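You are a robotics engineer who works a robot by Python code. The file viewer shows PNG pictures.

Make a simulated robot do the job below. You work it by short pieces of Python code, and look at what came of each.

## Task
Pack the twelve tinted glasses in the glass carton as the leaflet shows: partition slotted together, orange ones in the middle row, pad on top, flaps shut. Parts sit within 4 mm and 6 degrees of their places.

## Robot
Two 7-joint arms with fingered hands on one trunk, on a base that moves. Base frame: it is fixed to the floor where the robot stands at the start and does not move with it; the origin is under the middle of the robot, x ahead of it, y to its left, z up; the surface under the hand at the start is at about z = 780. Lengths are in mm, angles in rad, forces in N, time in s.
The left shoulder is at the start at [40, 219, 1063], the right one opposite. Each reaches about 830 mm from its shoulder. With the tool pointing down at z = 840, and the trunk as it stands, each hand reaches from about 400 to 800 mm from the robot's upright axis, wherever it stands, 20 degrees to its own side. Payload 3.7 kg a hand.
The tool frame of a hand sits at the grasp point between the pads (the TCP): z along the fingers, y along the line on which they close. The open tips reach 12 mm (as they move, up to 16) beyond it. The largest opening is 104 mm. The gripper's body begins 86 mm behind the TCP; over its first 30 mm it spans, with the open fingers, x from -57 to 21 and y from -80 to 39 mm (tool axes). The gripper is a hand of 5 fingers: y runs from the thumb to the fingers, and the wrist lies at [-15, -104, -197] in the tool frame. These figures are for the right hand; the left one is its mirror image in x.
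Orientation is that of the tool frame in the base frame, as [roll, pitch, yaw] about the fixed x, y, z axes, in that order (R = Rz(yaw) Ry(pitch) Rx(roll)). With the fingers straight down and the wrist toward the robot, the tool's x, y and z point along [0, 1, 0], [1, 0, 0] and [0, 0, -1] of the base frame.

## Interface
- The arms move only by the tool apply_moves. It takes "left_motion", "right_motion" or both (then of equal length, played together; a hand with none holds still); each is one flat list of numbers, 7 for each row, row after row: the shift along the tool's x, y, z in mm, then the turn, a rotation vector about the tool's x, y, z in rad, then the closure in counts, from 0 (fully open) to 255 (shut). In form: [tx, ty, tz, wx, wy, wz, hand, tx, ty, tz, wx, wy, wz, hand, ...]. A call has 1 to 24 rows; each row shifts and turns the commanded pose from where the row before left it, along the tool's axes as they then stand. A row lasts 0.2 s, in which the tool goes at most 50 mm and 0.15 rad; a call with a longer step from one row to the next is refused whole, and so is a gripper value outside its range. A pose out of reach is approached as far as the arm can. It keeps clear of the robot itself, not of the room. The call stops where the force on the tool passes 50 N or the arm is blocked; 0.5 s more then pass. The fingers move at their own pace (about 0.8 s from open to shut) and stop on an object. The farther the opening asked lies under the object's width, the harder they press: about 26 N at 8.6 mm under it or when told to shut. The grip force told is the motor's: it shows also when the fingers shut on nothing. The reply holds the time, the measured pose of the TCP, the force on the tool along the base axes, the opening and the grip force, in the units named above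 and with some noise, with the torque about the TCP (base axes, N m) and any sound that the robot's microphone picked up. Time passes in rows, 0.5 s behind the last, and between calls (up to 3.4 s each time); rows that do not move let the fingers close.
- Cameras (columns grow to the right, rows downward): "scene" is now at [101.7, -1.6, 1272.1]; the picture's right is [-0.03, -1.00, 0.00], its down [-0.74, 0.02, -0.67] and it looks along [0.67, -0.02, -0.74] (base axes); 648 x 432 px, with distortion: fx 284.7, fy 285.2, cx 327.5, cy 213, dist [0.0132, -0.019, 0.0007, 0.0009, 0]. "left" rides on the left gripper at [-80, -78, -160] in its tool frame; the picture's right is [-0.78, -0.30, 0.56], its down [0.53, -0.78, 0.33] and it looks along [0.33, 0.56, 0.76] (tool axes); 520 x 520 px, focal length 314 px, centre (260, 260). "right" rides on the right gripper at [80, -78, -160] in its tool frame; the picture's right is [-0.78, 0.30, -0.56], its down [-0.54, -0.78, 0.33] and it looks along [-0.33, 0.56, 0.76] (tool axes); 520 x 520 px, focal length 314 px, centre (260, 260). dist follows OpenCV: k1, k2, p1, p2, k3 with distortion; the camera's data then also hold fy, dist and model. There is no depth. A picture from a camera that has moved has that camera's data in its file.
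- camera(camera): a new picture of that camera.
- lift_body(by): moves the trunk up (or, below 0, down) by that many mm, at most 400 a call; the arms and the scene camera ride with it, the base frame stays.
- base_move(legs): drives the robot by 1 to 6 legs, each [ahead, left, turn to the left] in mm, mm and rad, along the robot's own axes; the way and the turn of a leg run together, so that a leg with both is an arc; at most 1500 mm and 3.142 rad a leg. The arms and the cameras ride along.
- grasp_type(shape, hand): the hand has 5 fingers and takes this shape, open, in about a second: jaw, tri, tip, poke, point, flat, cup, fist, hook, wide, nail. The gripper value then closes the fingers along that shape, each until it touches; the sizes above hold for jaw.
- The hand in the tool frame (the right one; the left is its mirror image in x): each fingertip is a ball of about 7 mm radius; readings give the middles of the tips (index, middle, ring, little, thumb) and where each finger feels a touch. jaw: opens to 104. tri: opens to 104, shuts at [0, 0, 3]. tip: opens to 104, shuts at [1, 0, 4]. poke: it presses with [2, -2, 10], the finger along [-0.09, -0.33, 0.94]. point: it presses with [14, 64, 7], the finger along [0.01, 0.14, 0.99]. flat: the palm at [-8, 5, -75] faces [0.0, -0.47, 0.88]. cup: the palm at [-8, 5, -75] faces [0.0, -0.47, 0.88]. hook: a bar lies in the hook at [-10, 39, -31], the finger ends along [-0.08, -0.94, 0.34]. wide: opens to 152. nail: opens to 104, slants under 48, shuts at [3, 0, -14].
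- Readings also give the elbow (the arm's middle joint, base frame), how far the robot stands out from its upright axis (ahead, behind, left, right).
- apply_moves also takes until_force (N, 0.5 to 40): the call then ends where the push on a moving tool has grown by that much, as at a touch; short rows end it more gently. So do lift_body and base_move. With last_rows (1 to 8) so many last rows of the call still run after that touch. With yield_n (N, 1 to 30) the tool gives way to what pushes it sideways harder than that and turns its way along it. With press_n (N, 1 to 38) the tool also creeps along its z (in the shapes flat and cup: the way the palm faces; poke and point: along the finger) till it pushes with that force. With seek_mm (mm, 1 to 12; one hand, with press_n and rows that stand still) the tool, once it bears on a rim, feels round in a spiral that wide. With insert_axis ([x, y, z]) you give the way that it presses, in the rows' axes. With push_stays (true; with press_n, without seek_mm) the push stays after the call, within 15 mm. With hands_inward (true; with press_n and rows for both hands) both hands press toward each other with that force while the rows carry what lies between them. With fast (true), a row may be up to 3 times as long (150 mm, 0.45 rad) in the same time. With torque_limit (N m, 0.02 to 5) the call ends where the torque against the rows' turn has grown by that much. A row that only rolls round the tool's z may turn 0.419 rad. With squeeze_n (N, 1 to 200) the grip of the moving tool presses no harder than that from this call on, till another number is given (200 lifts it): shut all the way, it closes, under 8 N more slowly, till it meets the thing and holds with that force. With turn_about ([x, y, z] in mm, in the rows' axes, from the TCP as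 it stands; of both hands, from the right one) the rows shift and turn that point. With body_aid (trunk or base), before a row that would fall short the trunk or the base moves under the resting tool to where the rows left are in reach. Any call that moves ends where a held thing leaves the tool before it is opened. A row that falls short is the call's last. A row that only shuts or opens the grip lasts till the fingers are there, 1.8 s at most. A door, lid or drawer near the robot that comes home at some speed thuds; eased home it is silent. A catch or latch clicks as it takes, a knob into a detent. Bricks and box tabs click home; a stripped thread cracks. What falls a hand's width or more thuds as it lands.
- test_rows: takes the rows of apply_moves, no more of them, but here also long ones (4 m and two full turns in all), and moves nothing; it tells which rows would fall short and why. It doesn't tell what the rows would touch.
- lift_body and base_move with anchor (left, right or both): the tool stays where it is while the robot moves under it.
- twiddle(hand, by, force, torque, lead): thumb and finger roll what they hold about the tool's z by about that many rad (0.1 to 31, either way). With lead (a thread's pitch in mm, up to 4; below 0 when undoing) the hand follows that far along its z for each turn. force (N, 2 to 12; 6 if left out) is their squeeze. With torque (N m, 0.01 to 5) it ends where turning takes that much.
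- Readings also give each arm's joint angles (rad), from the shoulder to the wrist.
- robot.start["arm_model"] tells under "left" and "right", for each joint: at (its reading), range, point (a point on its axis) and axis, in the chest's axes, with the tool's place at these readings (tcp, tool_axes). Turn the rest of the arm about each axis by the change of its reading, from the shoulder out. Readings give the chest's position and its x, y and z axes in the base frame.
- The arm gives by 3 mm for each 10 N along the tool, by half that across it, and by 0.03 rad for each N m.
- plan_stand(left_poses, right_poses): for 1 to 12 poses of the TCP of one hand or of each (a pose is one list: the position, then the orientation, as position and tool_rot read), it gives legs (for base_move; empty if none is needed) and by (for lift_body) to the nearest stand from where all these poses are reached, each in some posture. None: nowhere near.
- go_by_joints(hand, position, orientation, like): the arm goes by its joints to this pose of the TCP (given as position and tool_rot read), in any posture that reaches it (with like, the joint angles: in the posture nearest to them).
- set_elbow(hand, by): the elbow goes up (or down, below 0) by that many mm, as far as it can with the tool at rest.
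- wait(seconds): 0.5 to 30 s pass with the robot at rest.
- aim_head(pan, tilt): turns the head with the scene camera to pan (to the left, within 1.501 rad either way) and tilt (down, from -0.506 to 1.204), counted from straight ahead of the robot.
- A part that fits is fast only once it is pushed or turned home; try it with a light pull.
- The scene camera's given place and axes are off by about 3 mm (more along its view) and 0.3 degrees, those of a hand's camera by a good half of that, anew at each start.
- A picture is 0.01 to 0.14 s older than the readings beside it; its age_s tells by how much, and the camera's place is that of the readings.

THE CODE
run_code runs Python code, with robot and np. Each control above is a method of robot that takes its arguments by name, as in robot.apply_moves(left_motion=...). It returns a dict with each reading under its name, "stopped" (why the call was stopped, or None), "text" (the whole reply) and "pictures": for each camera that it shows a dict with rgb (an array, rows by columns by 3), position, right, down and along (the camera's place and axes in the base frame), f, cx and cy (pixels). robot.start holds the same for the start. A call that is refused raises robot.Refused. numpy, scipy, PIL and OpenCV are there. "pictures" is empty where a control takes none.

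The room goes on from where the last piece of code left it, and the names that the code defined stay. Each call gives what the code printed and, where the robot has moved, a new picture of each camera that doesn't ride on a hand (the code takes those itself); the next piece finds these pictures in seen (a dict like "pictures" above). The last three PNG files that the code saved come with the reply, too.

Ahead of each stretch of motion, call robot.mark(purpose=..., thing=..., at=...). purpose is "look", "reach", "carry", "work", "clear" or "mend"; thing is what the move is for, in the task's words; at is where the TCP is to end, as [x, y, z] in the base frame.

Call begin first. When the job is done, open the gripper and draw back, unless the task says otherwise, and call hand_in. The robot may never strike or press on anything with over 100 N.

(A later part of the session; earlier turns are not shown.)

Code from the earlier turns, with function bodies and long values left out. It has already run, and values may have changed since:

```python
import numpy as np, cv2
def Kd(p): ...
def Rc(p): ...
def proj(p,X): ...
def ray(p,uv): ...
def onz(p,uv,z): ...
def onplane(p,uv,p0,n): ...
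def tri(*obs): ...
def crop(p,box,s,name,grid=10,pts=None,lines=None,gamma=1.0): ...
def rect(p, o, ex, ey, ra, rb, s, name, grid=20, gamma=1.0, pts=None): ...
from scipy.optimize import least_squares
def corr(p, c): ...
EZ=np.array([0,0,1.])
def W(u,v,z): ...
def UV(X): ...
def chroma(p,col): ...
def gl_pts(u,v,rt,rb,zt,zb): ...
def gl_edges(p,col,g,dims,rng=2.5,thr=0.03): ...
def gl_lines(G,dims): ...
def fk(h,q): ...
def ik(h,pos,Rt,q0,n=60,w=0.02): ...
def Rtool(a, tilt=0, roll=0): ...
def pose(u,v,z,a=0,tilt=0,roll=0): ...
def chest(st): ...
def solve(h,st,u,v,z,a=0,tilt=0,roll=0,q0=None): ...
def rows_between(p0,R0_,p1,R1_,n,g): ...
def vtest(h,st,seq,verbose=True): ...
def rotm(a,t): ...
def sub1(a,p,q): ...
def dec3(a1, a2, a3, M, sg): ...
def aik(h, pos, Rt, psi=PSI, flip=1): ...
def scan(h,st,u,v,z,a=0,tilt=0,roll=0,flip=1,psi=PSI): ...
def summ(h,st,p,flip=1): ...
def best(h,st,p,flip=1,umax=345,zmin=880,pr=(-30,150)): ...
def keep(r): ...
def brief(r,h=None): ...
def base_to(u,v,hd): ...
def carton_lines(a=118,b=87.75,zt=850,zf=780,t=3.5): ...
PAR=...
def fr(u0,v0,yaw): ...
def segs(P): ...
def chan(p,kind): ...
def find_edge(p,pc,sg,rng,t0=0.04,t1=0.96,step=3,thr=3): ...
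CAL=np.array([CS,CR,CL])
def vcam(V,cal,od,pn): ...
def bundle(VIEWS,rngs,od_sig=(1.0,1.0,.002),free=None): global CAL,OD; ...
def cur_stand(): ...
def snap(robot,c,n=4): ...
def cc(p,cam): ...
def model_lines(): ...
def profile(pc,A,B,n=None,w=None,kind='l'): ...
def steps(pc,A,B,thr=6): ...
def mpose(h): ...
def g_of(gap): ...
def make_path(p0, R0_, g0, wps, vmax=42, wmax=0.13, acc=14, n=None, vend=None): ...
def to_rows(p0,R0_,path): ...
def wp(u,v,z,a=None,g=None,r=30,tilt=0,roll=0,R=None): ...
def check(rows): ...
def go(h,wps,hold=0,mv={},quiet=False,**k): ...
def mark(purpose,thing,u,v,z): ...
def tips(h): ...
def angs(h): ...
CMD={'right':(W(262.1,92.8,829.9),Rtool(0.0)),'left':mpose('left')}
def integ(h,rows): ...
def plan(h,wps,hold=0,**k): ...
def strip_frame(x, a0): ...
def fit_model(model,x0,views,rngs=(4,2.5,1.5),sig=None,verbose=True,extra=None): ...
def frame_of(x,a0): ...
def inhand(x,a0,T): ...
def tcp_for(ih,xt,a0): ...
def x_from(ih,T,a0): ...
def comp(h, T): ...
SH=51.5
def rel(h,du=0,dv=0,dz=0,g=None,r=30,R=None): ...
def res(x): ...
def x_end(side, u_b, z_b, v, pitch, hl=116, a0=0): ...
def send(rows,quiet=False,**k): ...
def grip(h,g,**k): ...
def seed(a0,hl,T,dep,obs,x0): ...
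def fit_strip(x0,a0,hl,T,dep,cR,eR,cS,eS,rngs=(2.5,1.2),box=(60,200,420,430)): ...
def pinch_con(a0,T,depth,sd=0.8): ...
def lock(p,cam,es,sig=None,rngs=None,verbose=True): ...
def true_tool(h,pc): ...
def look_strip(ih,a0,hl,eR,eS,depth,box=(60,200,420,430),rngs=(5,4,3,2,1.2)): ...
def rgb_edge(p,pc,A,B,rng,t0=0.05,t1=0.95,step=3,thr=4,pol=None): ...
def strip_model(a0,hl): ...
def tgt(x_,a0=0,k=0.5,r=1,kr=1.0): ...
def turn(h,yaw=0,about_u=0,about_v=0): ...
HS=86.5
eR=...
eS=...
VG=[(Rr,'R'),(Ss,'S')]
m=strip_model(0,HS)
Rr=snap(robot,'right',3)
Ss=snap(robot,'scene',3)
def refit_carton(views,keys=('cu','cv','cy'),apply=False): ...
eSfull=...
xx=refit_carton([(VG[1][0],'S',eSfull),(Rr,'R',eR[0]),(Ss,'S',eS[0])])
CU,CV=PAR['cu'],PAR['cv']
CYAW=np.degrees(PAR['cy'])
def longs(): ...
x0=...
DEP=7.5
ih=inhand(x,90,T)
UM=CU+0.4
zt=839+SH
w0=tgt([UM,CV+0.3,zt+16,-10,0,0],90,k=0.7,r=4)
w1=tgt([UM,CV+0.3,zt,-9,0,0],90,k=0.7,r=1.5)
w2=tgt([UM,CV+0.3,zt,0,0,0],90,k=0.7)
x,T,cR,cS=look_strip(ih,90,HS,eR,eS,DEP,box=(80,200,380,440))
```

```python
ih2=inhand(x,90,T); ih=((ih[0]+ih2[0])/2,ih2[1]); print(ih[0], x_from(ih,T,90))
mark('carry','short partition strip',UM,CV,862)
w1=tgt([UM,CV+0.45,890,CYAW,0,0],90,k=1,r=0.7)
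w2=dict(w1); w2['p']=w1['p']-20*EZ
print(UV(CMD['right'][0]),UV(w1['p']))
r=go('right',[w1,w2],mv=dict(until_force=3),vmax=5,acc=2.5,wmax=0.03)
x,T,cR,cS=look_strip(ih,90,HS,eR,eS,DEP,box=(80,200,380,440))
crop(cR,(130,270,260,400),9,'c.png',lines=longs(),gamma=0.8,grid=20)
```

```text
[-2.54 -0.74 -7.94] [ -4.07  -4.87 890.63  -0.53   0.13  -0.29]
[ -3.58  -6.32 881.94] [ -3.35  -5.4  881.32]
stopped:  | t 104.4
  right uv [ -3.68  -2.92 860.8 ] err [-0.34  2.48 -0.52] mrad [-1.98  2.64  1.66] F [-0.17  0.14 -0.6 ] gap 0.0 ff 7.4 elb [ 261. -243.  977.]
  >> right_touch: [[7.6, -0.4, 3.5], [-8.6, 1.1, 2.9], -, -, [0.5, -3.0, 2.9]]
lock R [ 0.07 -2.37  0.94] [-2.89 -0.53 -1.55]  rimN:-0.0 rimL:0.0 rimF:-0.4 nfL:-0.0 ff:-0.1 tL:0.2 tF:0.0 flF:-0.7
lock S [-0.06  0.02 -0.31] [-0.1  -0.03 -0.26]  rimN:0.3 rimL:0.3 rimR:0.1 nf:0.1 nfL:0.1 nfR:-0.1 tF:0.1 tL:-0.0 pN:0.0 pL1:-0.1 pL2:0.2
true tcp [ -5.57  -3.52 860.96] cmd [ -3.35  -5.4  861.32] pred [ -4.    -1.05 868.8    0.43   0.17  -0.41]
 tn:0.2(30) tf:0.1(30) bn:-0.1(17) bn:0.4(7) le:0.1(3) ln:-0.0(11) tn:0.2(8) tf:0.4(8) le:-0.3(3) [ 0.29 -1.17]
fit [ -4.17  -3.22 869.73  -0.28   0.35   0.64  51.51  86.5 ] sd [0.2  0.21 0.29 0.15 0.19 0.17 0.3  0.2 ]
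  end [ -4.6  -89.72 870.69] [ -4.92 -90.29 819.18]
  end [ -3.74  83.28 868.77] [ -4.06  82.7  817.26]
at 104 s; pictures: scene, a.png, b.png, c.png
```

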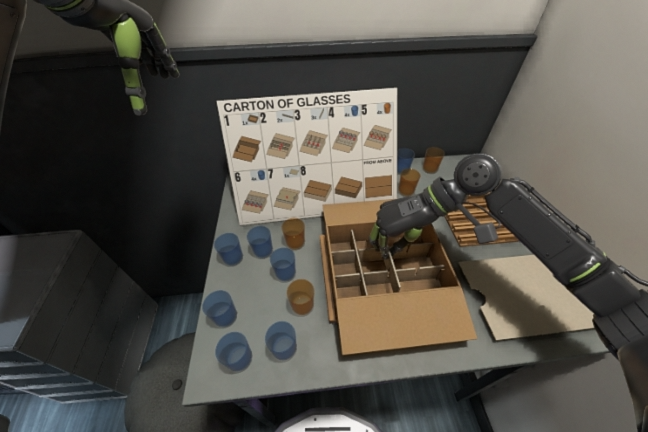

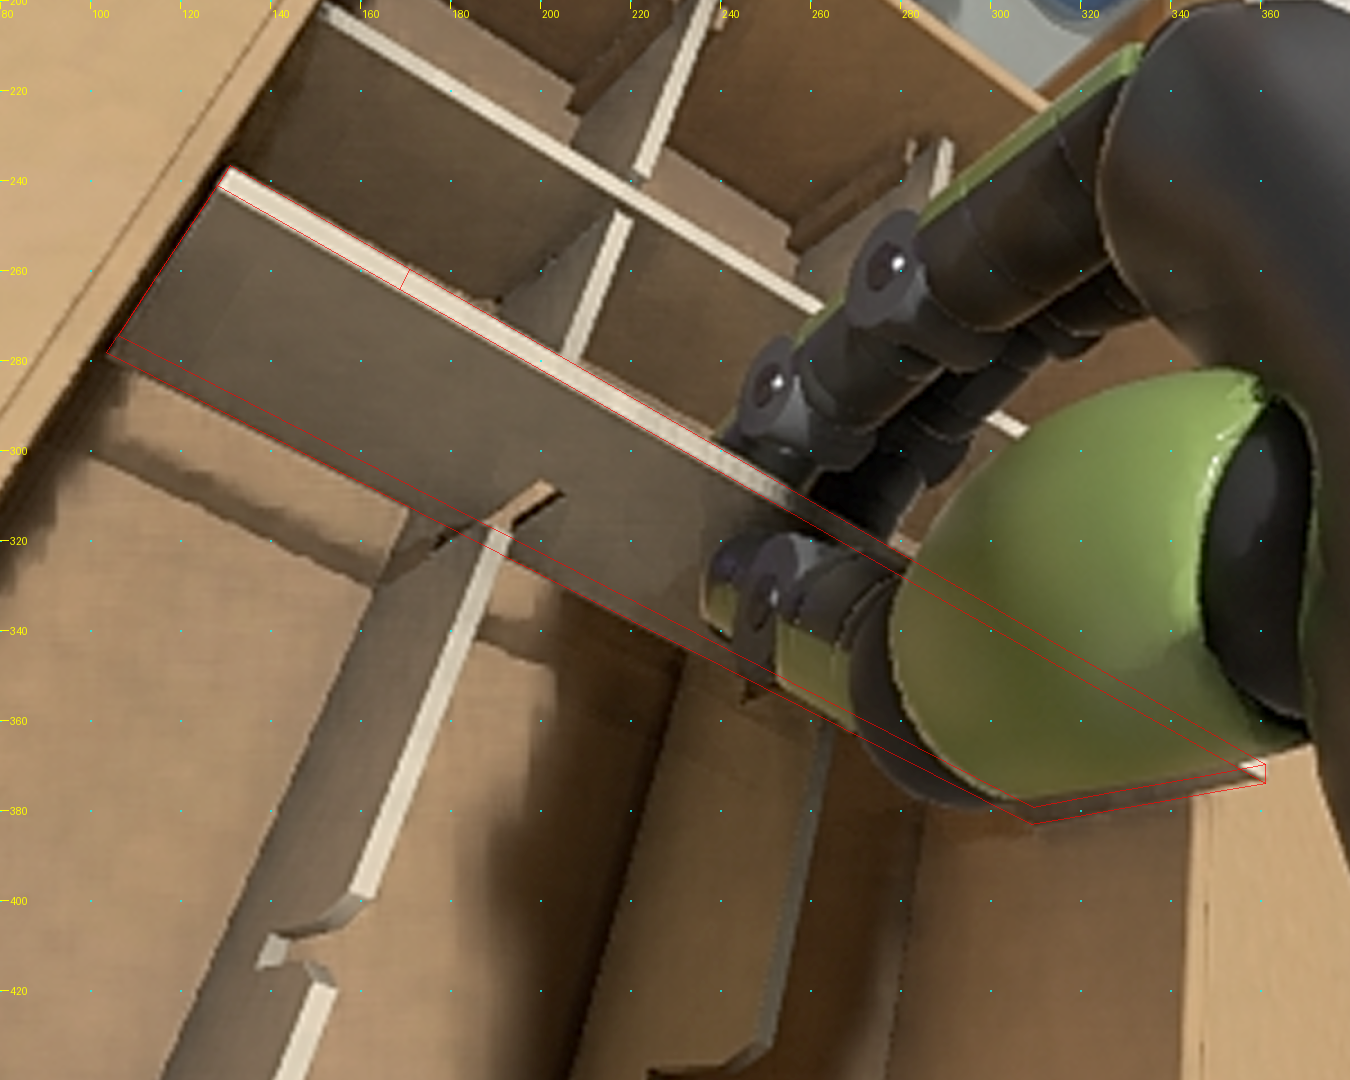

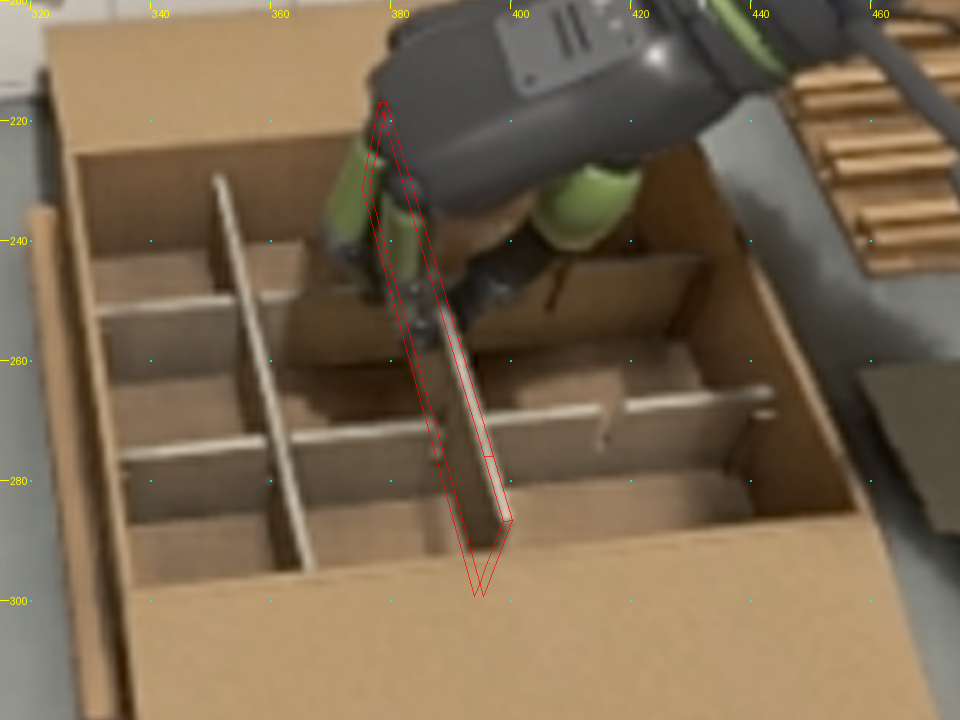

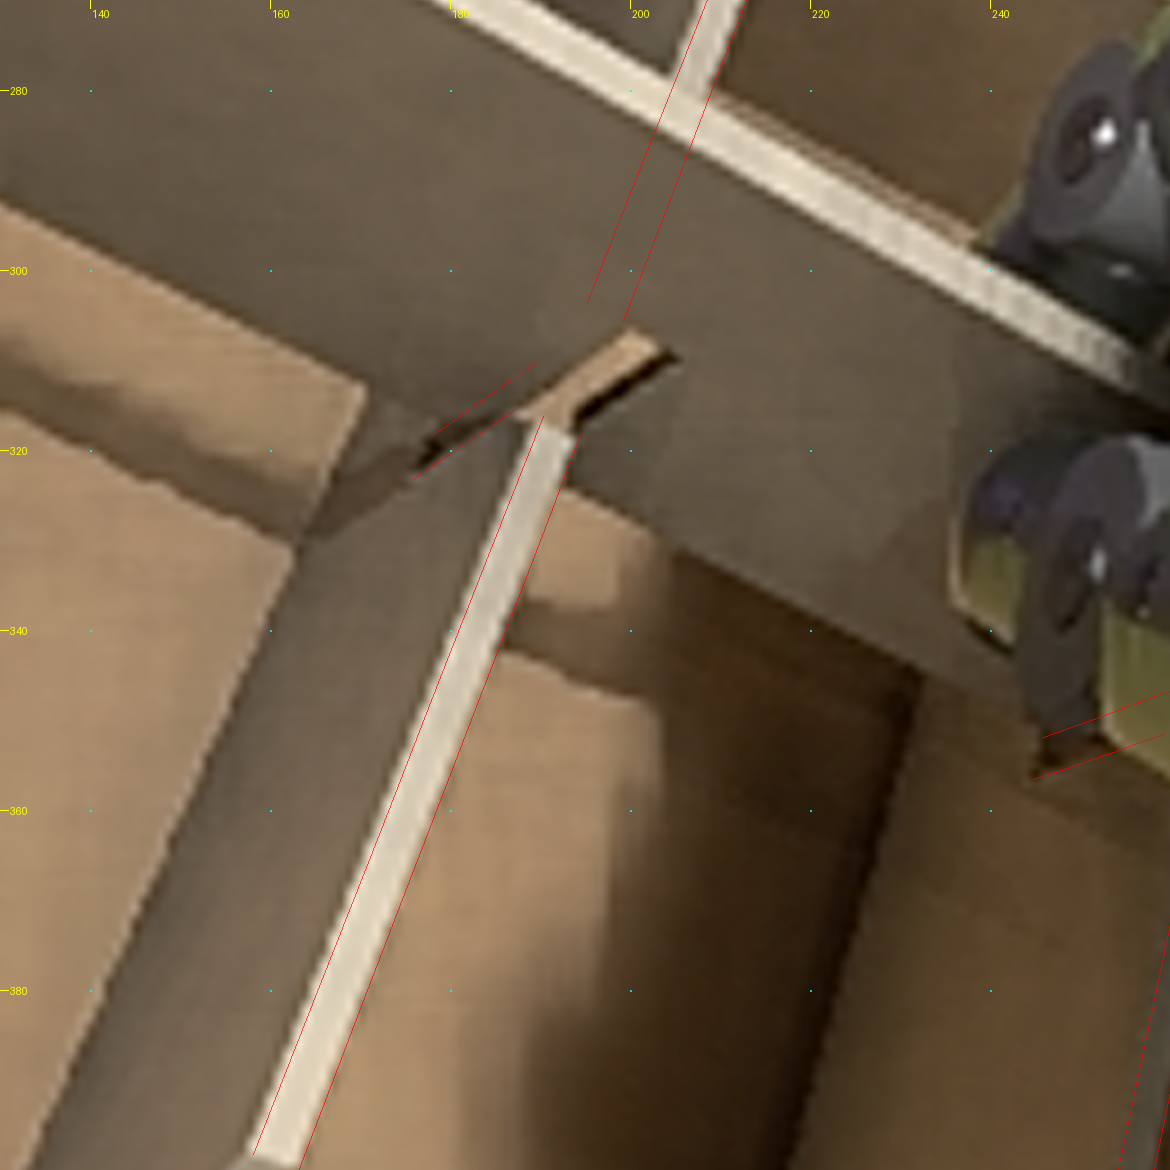

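```python
ih=inhand(x,90,T)
mark('carry','short partition strip',UM,CV,827)
r=go('right',[rel('right',dv=-0.7,dz=-4,r=2),rel('right',dv=-0.7,dz=-34.6)],mv=dict(until_force=3),vmax=5,acc=3,vend=2.5)
Rr=snap(robot,'right',3); Ss=snap(robot,'scene',3)
cR=lock(Rr,'R',eR[0]); cS=lock(Ss,'S',eS[0]); T=true_tool('right',cR); x0=x_from(ih,T,90); print(x0)
x=fit_strip(x0,90,HS,T,DEP,cR,'tn:0.08:0.45 tf:0.08:0.45 bn:0.08:0.27',cS,'tn:0.15:0.4 tf:0.15:0.4',(5,4,3,2,1.2),(80,200,380,440))
```

```text
stopped:  | t 106.5
  right uv [ -1.97  -4.77 826.7 ] err [ 1.38  1.33 -0.02] mrad [-1.97  2.64 -0.34] F [-0.17  0.14  1.9 ] gap 0.0 ff 8.1 elb [ 259. -251.  970.]
  >> right_touch: [[7.8, 0.3, 4.4], [-8.2, 0.7, 2.8], -, -, [1.0, -3.3, 2.4]]
lock R [-0.36 -1.96  0.15] [-2.35 -2.02 -2.1 ]  rimN:-0.1 rimL:0.0 rimF:-0.5 nfL:-0.1 ff:-0.1 tL:0.2 tF:-0.0 flF:-0.1
lock S [-0.04  0.01 -0.32] [-0.12  0.01 -0.2 ]  rimN:0.3 rimL:0.3 rimR:0.1 nf:0.1 nfL:0.1 nfR:-0.1 tF:0.1 tL:-0.0 pN:0.0 pL1:-0.1 pL2:0.3
[ -1.62  -5.73 835.65  -0.32   0.32   0.69]
 tn:0.1(30) tf:0.1(30) bn:-0.0(14) tn:0.3(6) tf:0.4(6) [-1.44 -0.41]
fit [ -3.05  -5.75 835.13   0.85   1.58  -0.28  51.49  86.5 ] sd [0.33 5.   0.53 0.47 0.2  0.79 0.3  0.2 ]
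  end [ -1.76 -92.24 834.72] [ -3.19 -92.01 783.24]
  end [ -4.34  80.74 835.55] [ -5.76  80.97 784.08]
at 107 s; pictures: scene, a.png, b.png
```

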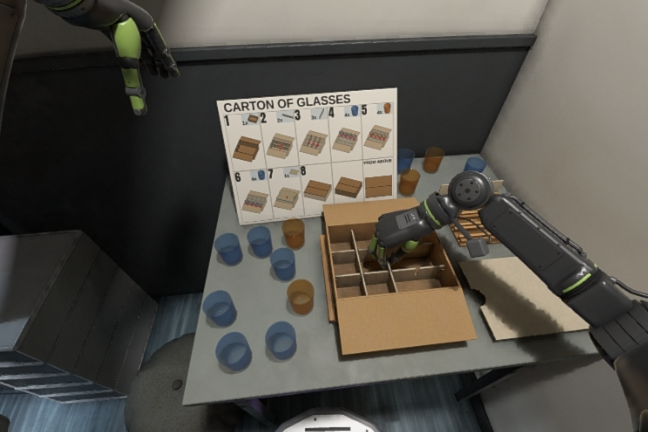

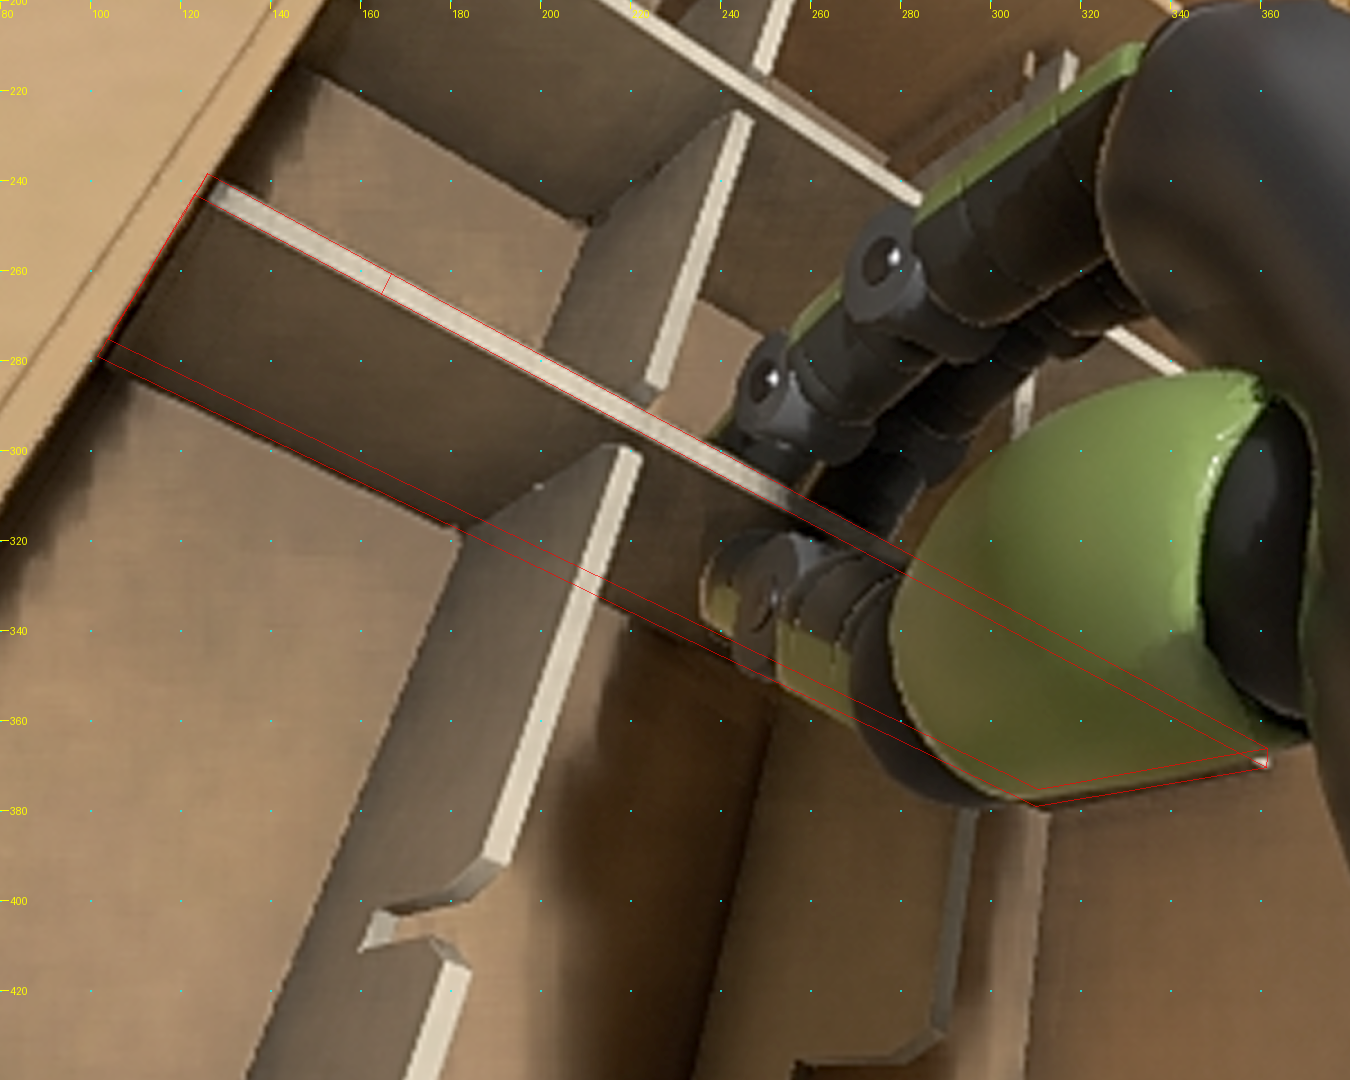

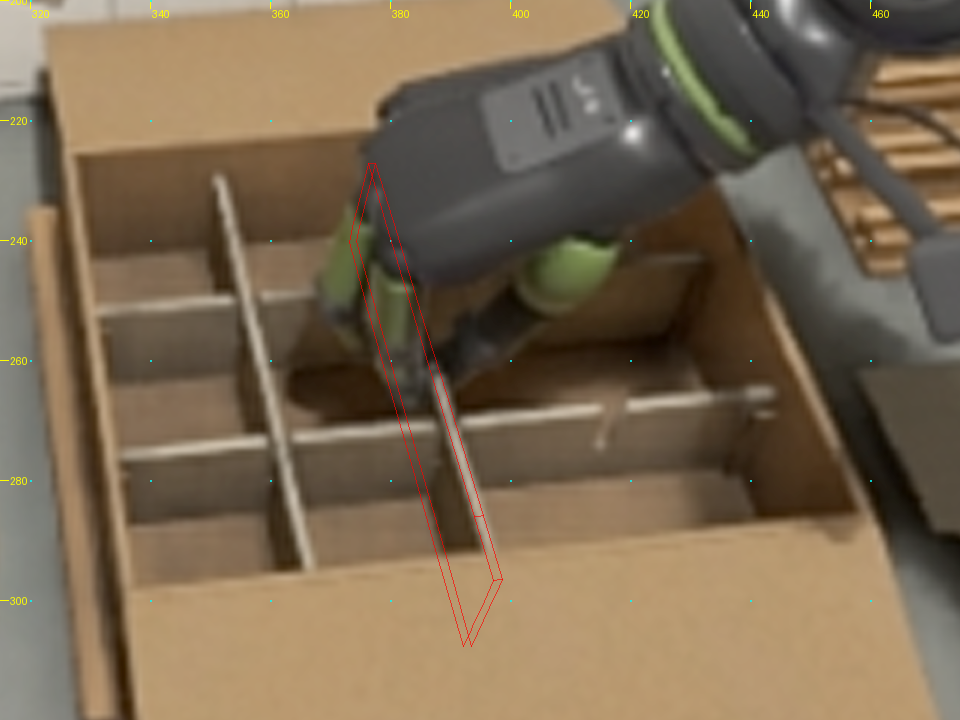

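```python
mark('clear','short partition strip',UM,CV,880)
r=grip('right',g_of(14))
mark('reach','short partition strip',283,204,862)
r=go('right',[rel('right',dz=70,r=30),wp(150,90,925,a=45,r=80),wp(283,204.5,895,a=0,r=25),wp(283,204.5,862,a=0)])
Rr=snap(robot,'right',3); Ss=snap(robot,'scene',3); cR=cc(Rr,'R'); cS=cc(Ss,'S')
VG+=[(Rr,'R'),(Ss,'S')]
x0=np.array([282.4,204.2,838.4,0,-5,0,SH,HS])
xs=fit_model(m,x0,[(cR,cR,'tn:0.02:0.4 tf:0.02:0.4 le:0.3:0.7 ln:0.1:0.5'),(cS,cS,'tf:0.03:0.4 tf:0.8:0.97 ln:0.1:0.5')],rngs=(4,2.5,1.5),sig=[4,4,0.7,0.5,4,0.2,0.1,0.1])
D=m(xs); crop(cR,(0,0,520,520),2.3,'a.png',lines=[v[:2] for v in D.values()],gamma=0.8,grid=20,pts=[W(*t) for t in tips('right')])
crop(cS,(310,130,540,310),5.5,'b.png',lines=[v[:2] for v in D.values()],gamma=0.8,grid=20,pts=[W(*t) for t in tips('right')])
print(tips('right'))
```

```text
stopped:  | t 107.8
  right uv [ -1.68  -4.84 826.4 ] err [ 1.67  1.26 -0.32] mrad [-1.97  2.64 -0.34] F [ 0.37 -0.19  0.3 ] gap 14.0 ff 0.2 elb [ 259. -251.  970.]
  >> left_mean force: [0.16, 0.08, 0.02] | right_mean force: [0.25, 0.03, 0.62]
stopped:  | t 112.4
  right uv [281.13 205.45 860.  ] err [-1.87  0.95 -2.  ] mrad [-5.59 -1.    1.58] F [ 0.53  0.08 -0.4 ] gap 13.9 ff 0.1 elb [ 251. -192. 1035.]
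 tn:0.0(30) tf:0.0(30) le:0.0(3) tf:0.2(7) 
fit [281.11 203.19 839.     0.01  -3.53   0.05  51.5   86.5 ] sd [0.13 0.29 0.57 0.18 3.01 0.2  0.1  0.1 ]
[[272.31 219.12 856.61]
 [289.51 219.64 855.83]
 [305.58 198.3  915.77]
 [316.98 197.95 921.58]
 [281.36 190.63 856.88]]
at 112 s; pictures: scene, a.png, b.png
```

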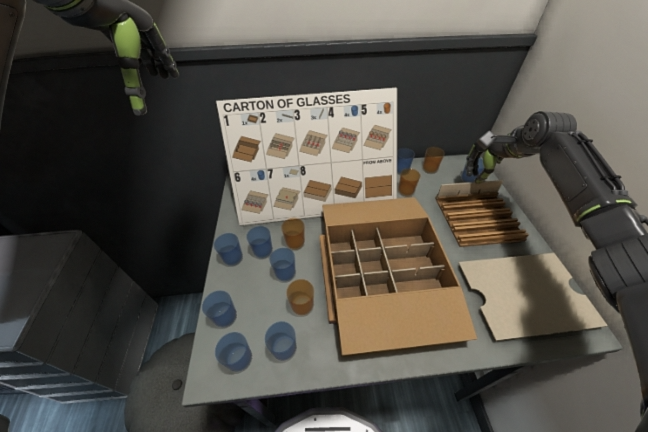

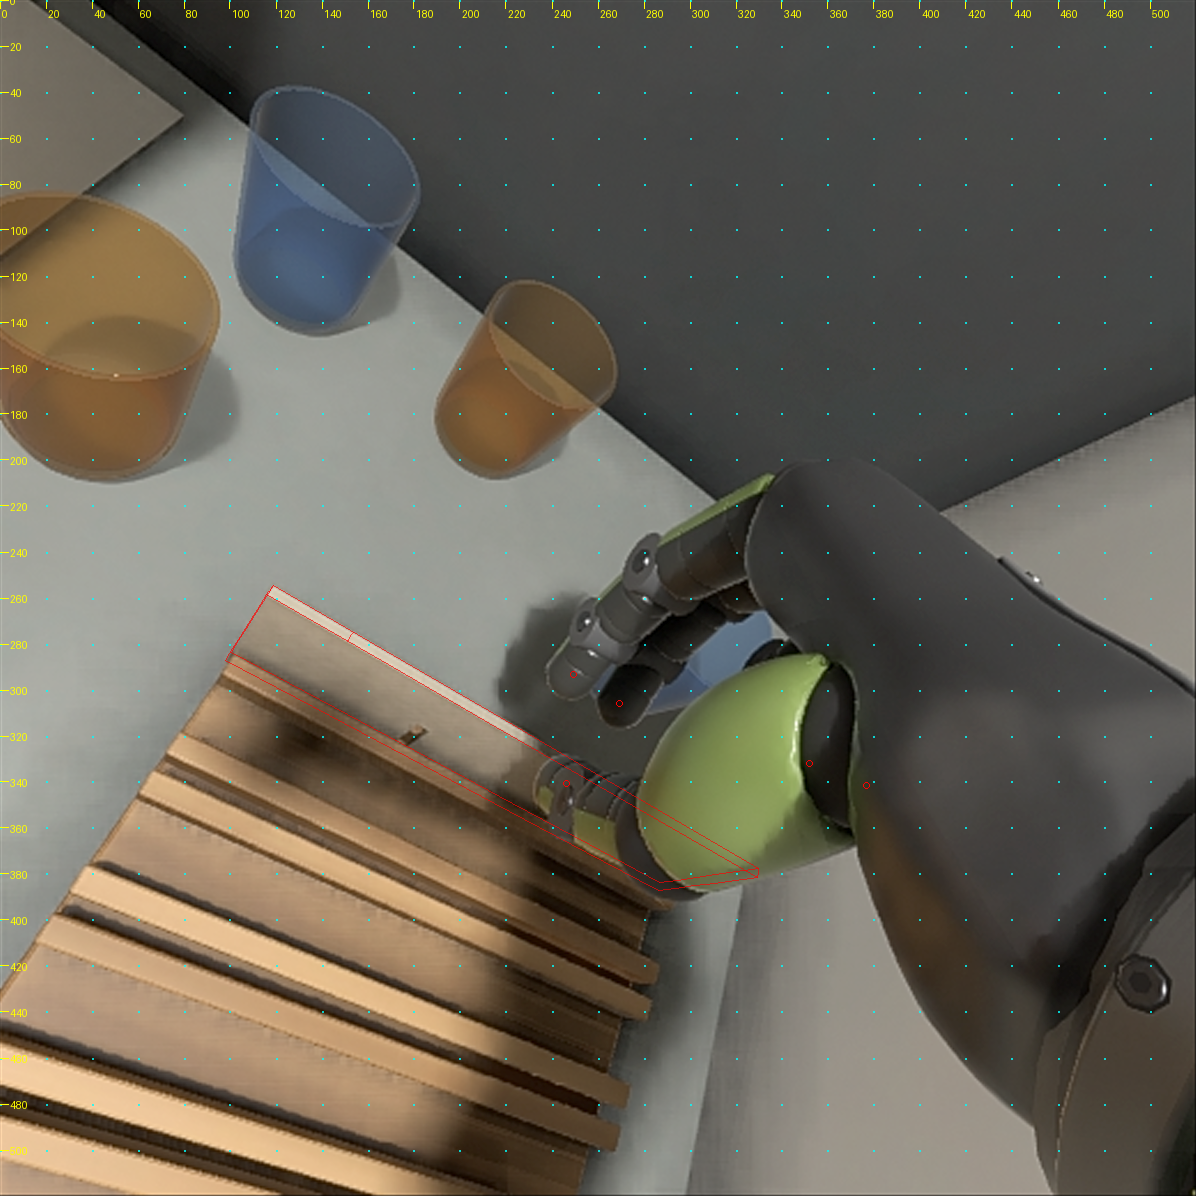

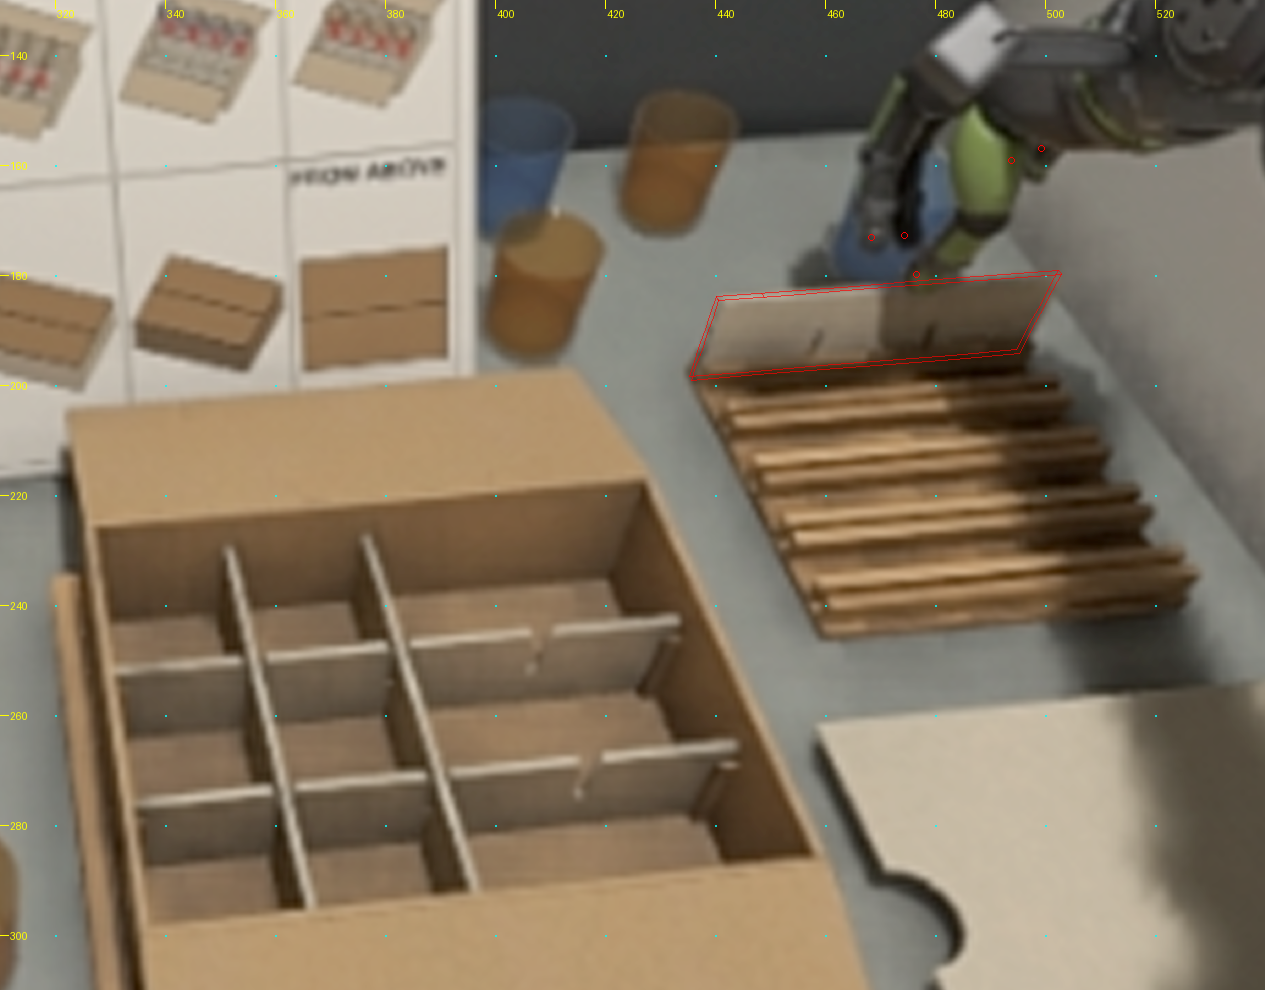

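```python
mark('reach','short partition strip',282.8,203,833)
r=go('right',[wp(282.8,202.9,848,a=0,r=5),wp(282.8,202.9,833.2,a=0)],mv=dict(until_force=3),vmax=14,acc=8)
print(tips('right'))
r=grip('right',255,squeeze_n=8)
print(tips('right'))
Rr=snap(robot,'right',3); Ss=snap(robot,'scene',3); cR=cc(Rr,'R'); cS=cc(Ss,'S')
xs=fit_model(m,xs,[(cR,cR,'tn:0.02:0.4 tf:0.02:0.4 le:0.3:0.7 ln:0.1:0.5'),(cS,cS,'tf:0.03:0.3 tf:0.8:0.97 ln:0.1:0.5')],rngs=(5,4,2.5,1.5),sig=[4,4,0.7,2,4,0.2,0.1,0.1])
D=m(xs); crop(cR,(80,160,340,400),5,'a.png',lines=[v[:2] for v in D.values()],gamma=0.8,grid=20,pts=[W(*t) for t in tips('right')])
```

```text
stopped:  | t 114.2
  right uv [280.04 202.21 832.3 ] err [-2.76 -0.69 -0.9 ] mrad [-5.59 -1.    1.58] F [ 0.93 -0.43 -0.4 ] gap 13.9 ff 0.1 elb [ 251. -194. 1029.]
[[271.22 215.88 828.91]
 [288.42 216.4  828.13]
 [304.5  195.06 888.07]
 [315.89 194.71 893.88]
 [280.27 187.4  829.18]]
stopped:  | t 115.3
  right uv [279.77 202.79 832.4 ] err [-3.03 -0.11 -0.8 ] mrad [-5.59 -1.    1.58] F [ 0.24  0.15 -0.4 ] gap 0.0 ff 7.9 elb [ 248. -191. 1030.]
  >> left_mean force: [0.29, -0.02, 0.02] | right_mean force: [0.17, 0.05, 0.28] | right_touch: [[8.6, 0.0, 3.6], [-9.6, -0.3, 3.2], -, -, [-0.1, -3.1, 2.7]]
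[[270.77 207.95 827.26]
 [289.17 208.29 828.58]
 [305.13 195.95 889.06]
 [315.82 195.   894.98]
 [279.19 193.77 829.45]]
 tn:0.0(30) tf:0.0(30) le:-0.0(3) tf:-0.1(5) 
fit [282.23 203.85 838.67   0.39  -2.16   0.03  51.5   86.5 ] sd [0.12 0.33 0.58 0.19 2.81 0.2  0.1  0.1 ]
at 115 s; pictures: scene, a.png
```

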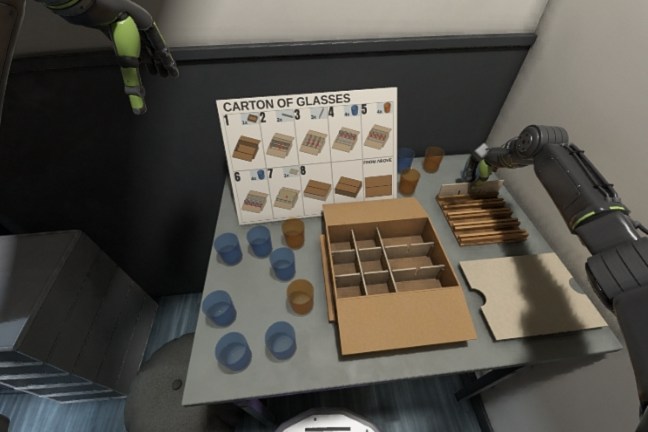

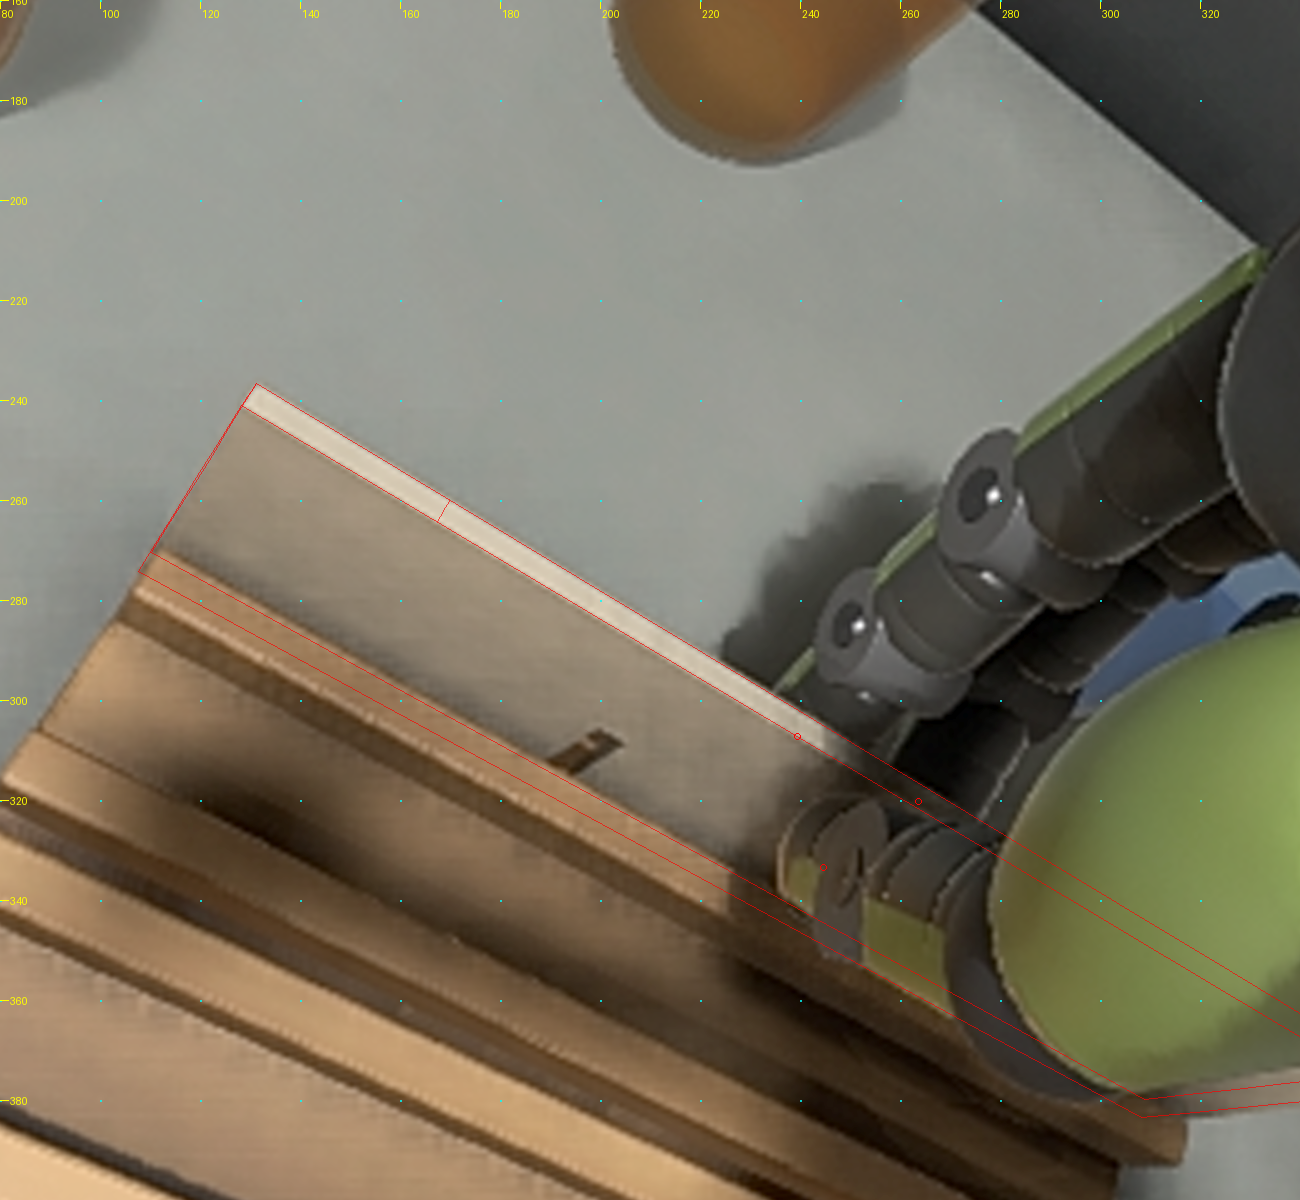

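```python
xs[4]=-1.5; xs[3]+=2.0; xs[1]-=1.0
T=mpose('right'); ih=inhand(xs,0,T); print(ih)
UR=CU+59.3+0.5
zt=862+SH
Tt=tcp_for(ih,[UR,CV,zt,-11,0,0],90); print(UV(Tt[0]))
mark('carry','short partition strip',*UV(Tt[0]))
r=go('right',[rel('right',dv=-3.5,dz=3,r=2),rel('right',dv=-3.5,dz=32,r=12),wp(272,190,925,a=5,r=50),wp(160,80,935,a=45,r=80),dict(p=Tt[0]+20*EZ,R=Tt[1],r=18),dict(p=Tt[0],R=Tt[1])],vmax=36,wmax=0.11,acc=7,vend=10)
Rr=snap(robot,'right',3); Ss=snap(robot,'scene',3)
cR=lock(Rr,'R',eR[0]); cS=lock(Ss,'S',eS[0]); T=true_tool('right',cR); x0=x_from(ih,T,90); print(x0)
D=strip_model(90,HS)(x0)
crop(cR,(40,120,440,500),3.3,'a.png',lines=[v[:2] for v in D.values()]+model_lines(),gamma=0.8,grid=20)
crop(cS,(335,190,495,320),6,'b.png',lines=[v[:2] for v in D.values()],gamma=0.8,grid=20)
```

```text
(array([-2.47,  0.02, -6.27]), array([[-1.  ,  0.04, -0.  ],
       [ 0.04,  1.  ,  0.02],
       [ 0.  ,  0.02, -1.  ]]))
[ 54.84  -6.72 907.23]
stopped:  | t 119.4
  right uv [ 53.12  -5.76 907.2 ] err [-1.72  0.96 -0.03] mrad [-2.68  3.72  3.1 ] F [-0.12 -0.49 -0.4 ] gap 0.0 ff 8.0 elb [ 296. -263. 1012.]
  >> right_touch: [[9.1, 0.2, 3.2], [-9.0, 1.1, 2.9], -, -, [0.4, -3.5, 2.7]]
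lock R [-1.02 -1.9  -0.97] [-3.19 -2.57 -2.15]  rimN:0.1 rimL:-0.1 rimF:-0.2 nfL:-0.1 ff:-0.1 tL:0.1 tF:0.0
lock S [ 0.01  0.03 -0.18] [-0.15 -0.13 -0.06]  rimN:0.3 rimL:0.2 rimR:0.1 nf:0.1 nfL:0.1 nfR:-0.1 tF:0.1 tL:0.0 pN:-0.1 pL1:-0.1 pL2:-0.0
[ 53.34  -5.48 913.92 -10.78  -0.08   0.19]
at 119 s; pictures: scene, a.png, b.png
```

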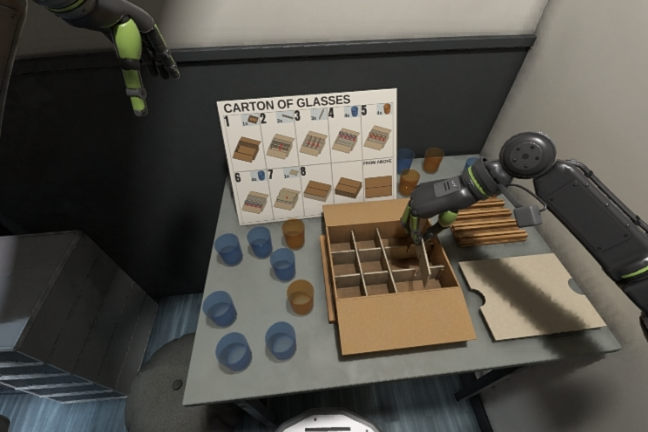

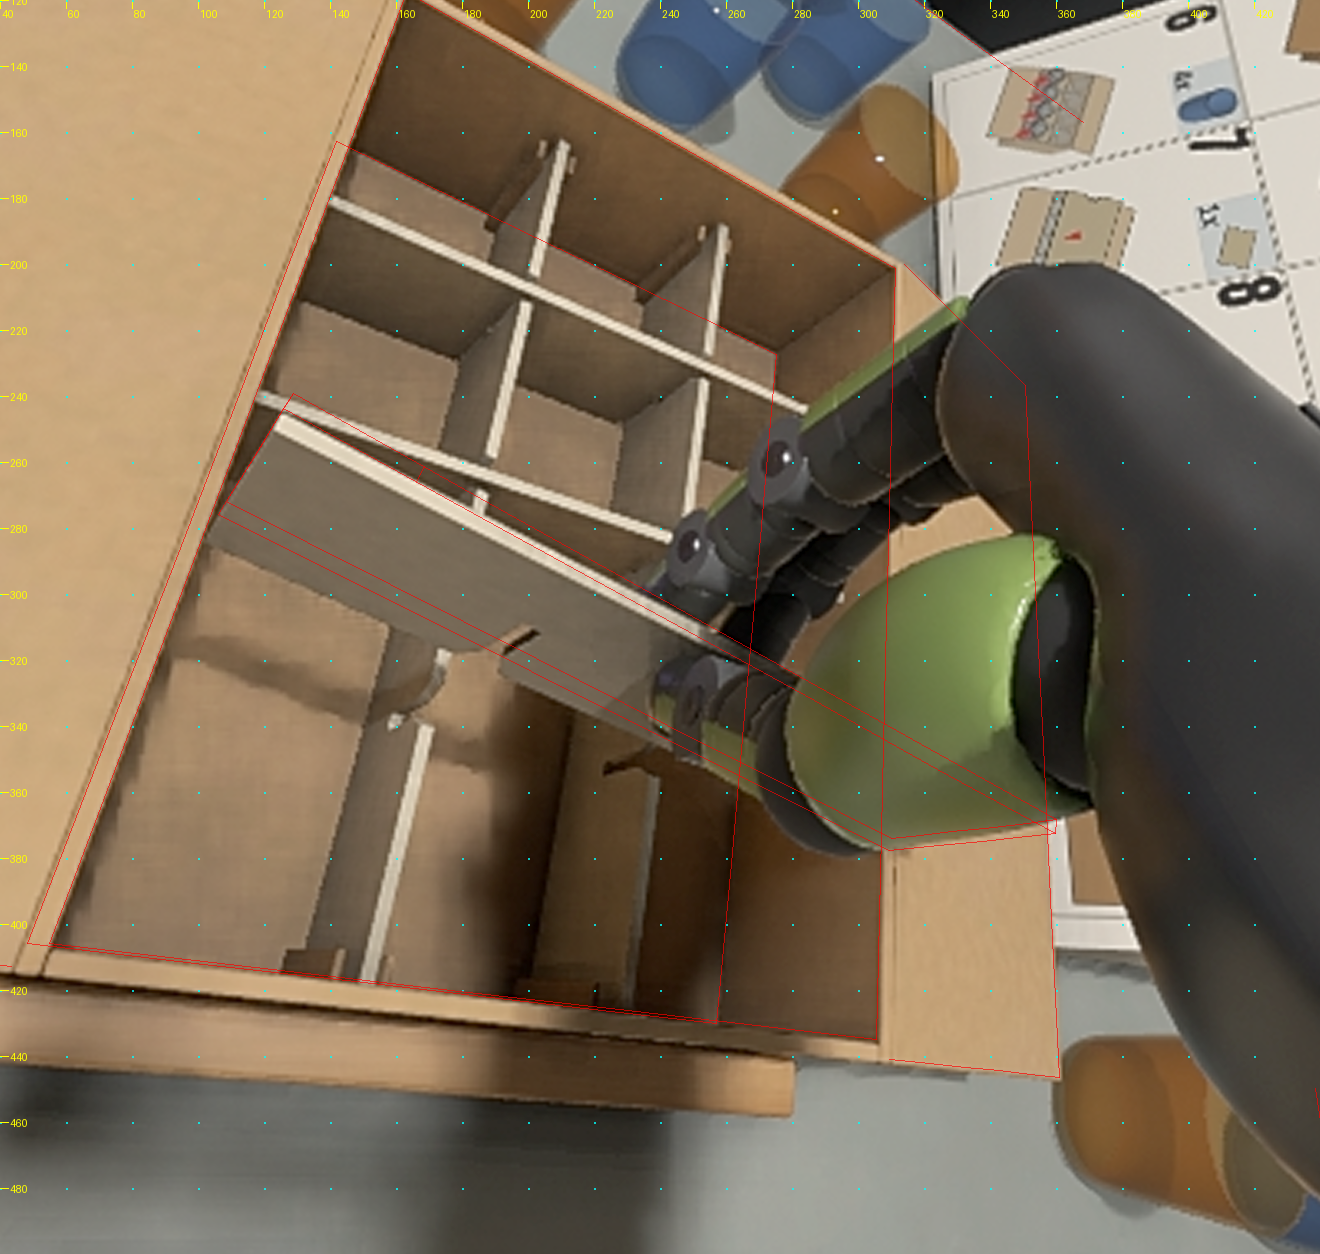

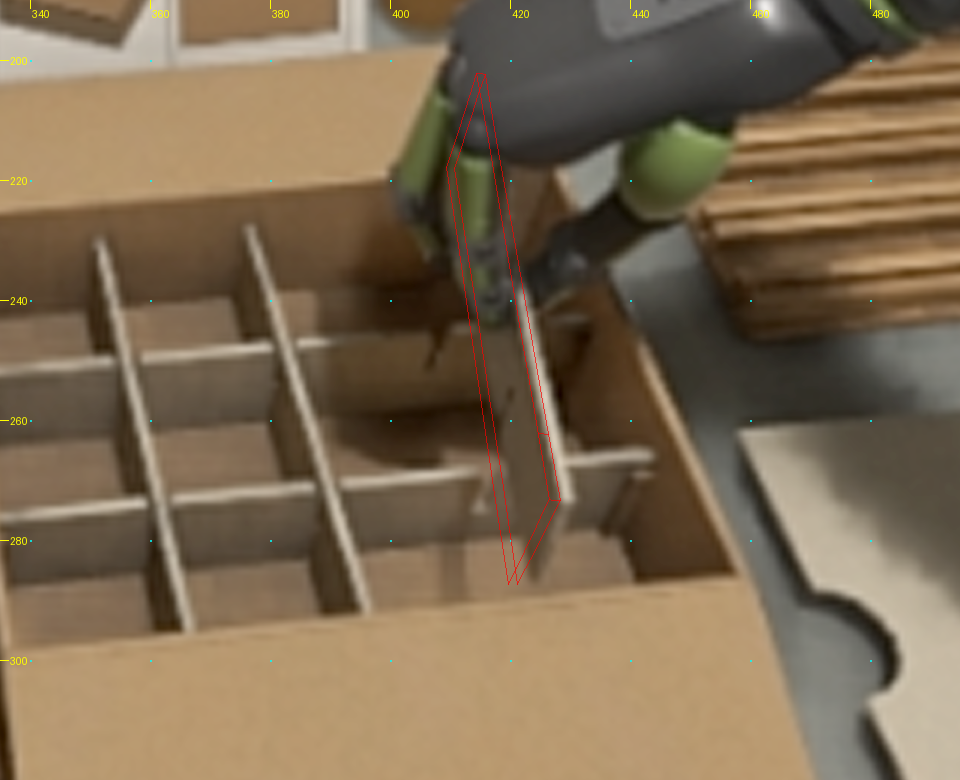

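```python
eR=('rimN:0.03:0.97 rimL:0.03:0.97 rimF:0.02:0.12 rimF:0.72:0.97 rimR:0.05:0.4 nfL:0.4:0.95 ff:0.75:0.97 ffR tL:0.02:0.5 tF:0.02:0.2','tn:0.02:0.45 tf:0.02:0.45 bn:0.02:0.27 bn:0.4:0.5 le:0.3:0.7 ln:0.1:0.9')
eS=('rimN rimL:0.05:0.9 rimR:0.05:0.5 rimF:0.03:0.6 nf nfL nfR tF:0.02:0.9 tL:0.02:0.7 pN:0.05:0.4 pL1 pL2','tn:0.03:0.4 tf:0.03:0.4 le:0.3:0.7')
cR=lock(Rr,'R',eR[0]); cS=lock(Ss,'S',eS[0]); T=true_tool('right',cR); x0=x_from(ih,T,90)
DEP=6.3
x0=seed(90,HS,T,DEP,[(cR,(-HS,1.5,0),(125,245.3)),(cR,(-HS,-1.5,0),(122.5,249.3)),(cR,(-HS,-1.5,-SH),(101.5,284)),(cS,(-HS,0,0),(429.3,273.3))],x0)
x=fit_strip(x0,90,HS,T,DEP,cR,eR[1],cS,eS[1],(2.5,1.2),(80,200,380,440))
crop(cR,(110,290,260,450),7,'c.png',lines=longs(),gamma=0.8,grid=20)
```

```text
lock R [-1.39 -2.31 -0.17] [-2.85 -2.08 -2.06]  rimN:0.0 rimL:-0.2 rimF:0.2 rimF:-0.3 rimR:-0.2 nfL:0.1 ff:-0.3 ffR:-0.1 tL:0.1 tF:-0.2
lock S [-0.01  0.03 -0.22] [-0.07 -0.07  0.1 ]  rimN:0.3 rimL:0.2 rimR:0.1 rimF:0.1 nf:0.1 nfL:0.1 nfR:-0.1 tF:0.1 tL:0.0 pN:-0.1 pL1:-0.1 pL2:-0.0
seed [ 53.2   -5.66 913.96  -8.5   -2.35   0.13] [ 0.22 -0.5  -0.07  0.48 -0.02  0.01  0.17  0.42  0.01 -0.02]
 tn:0.1(30) tf:0.2(30) bn:-0.2(17) bn:0.1(7) le:-0.1(3) ln:0.0(10) tn:0.4(8) tf:0.2(8) le:0.1(3) [0.26 0.25]
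fit [ 53.49  -5.69 913.74  -8.64  -2.21   0.53  51.51  86.5 ] sd [0.16 0.21 0.29 0.13 0.17 0.18 0.3  0.2 ]
  end [ 40.5  -91.21 914.54] [ 42.4  -91.98 863.06]
  end [ 66.48  79.82 912.94] [ 68.37  79.05 861.46]
at 119 s; pictures: a.png, b.png, c.png
```

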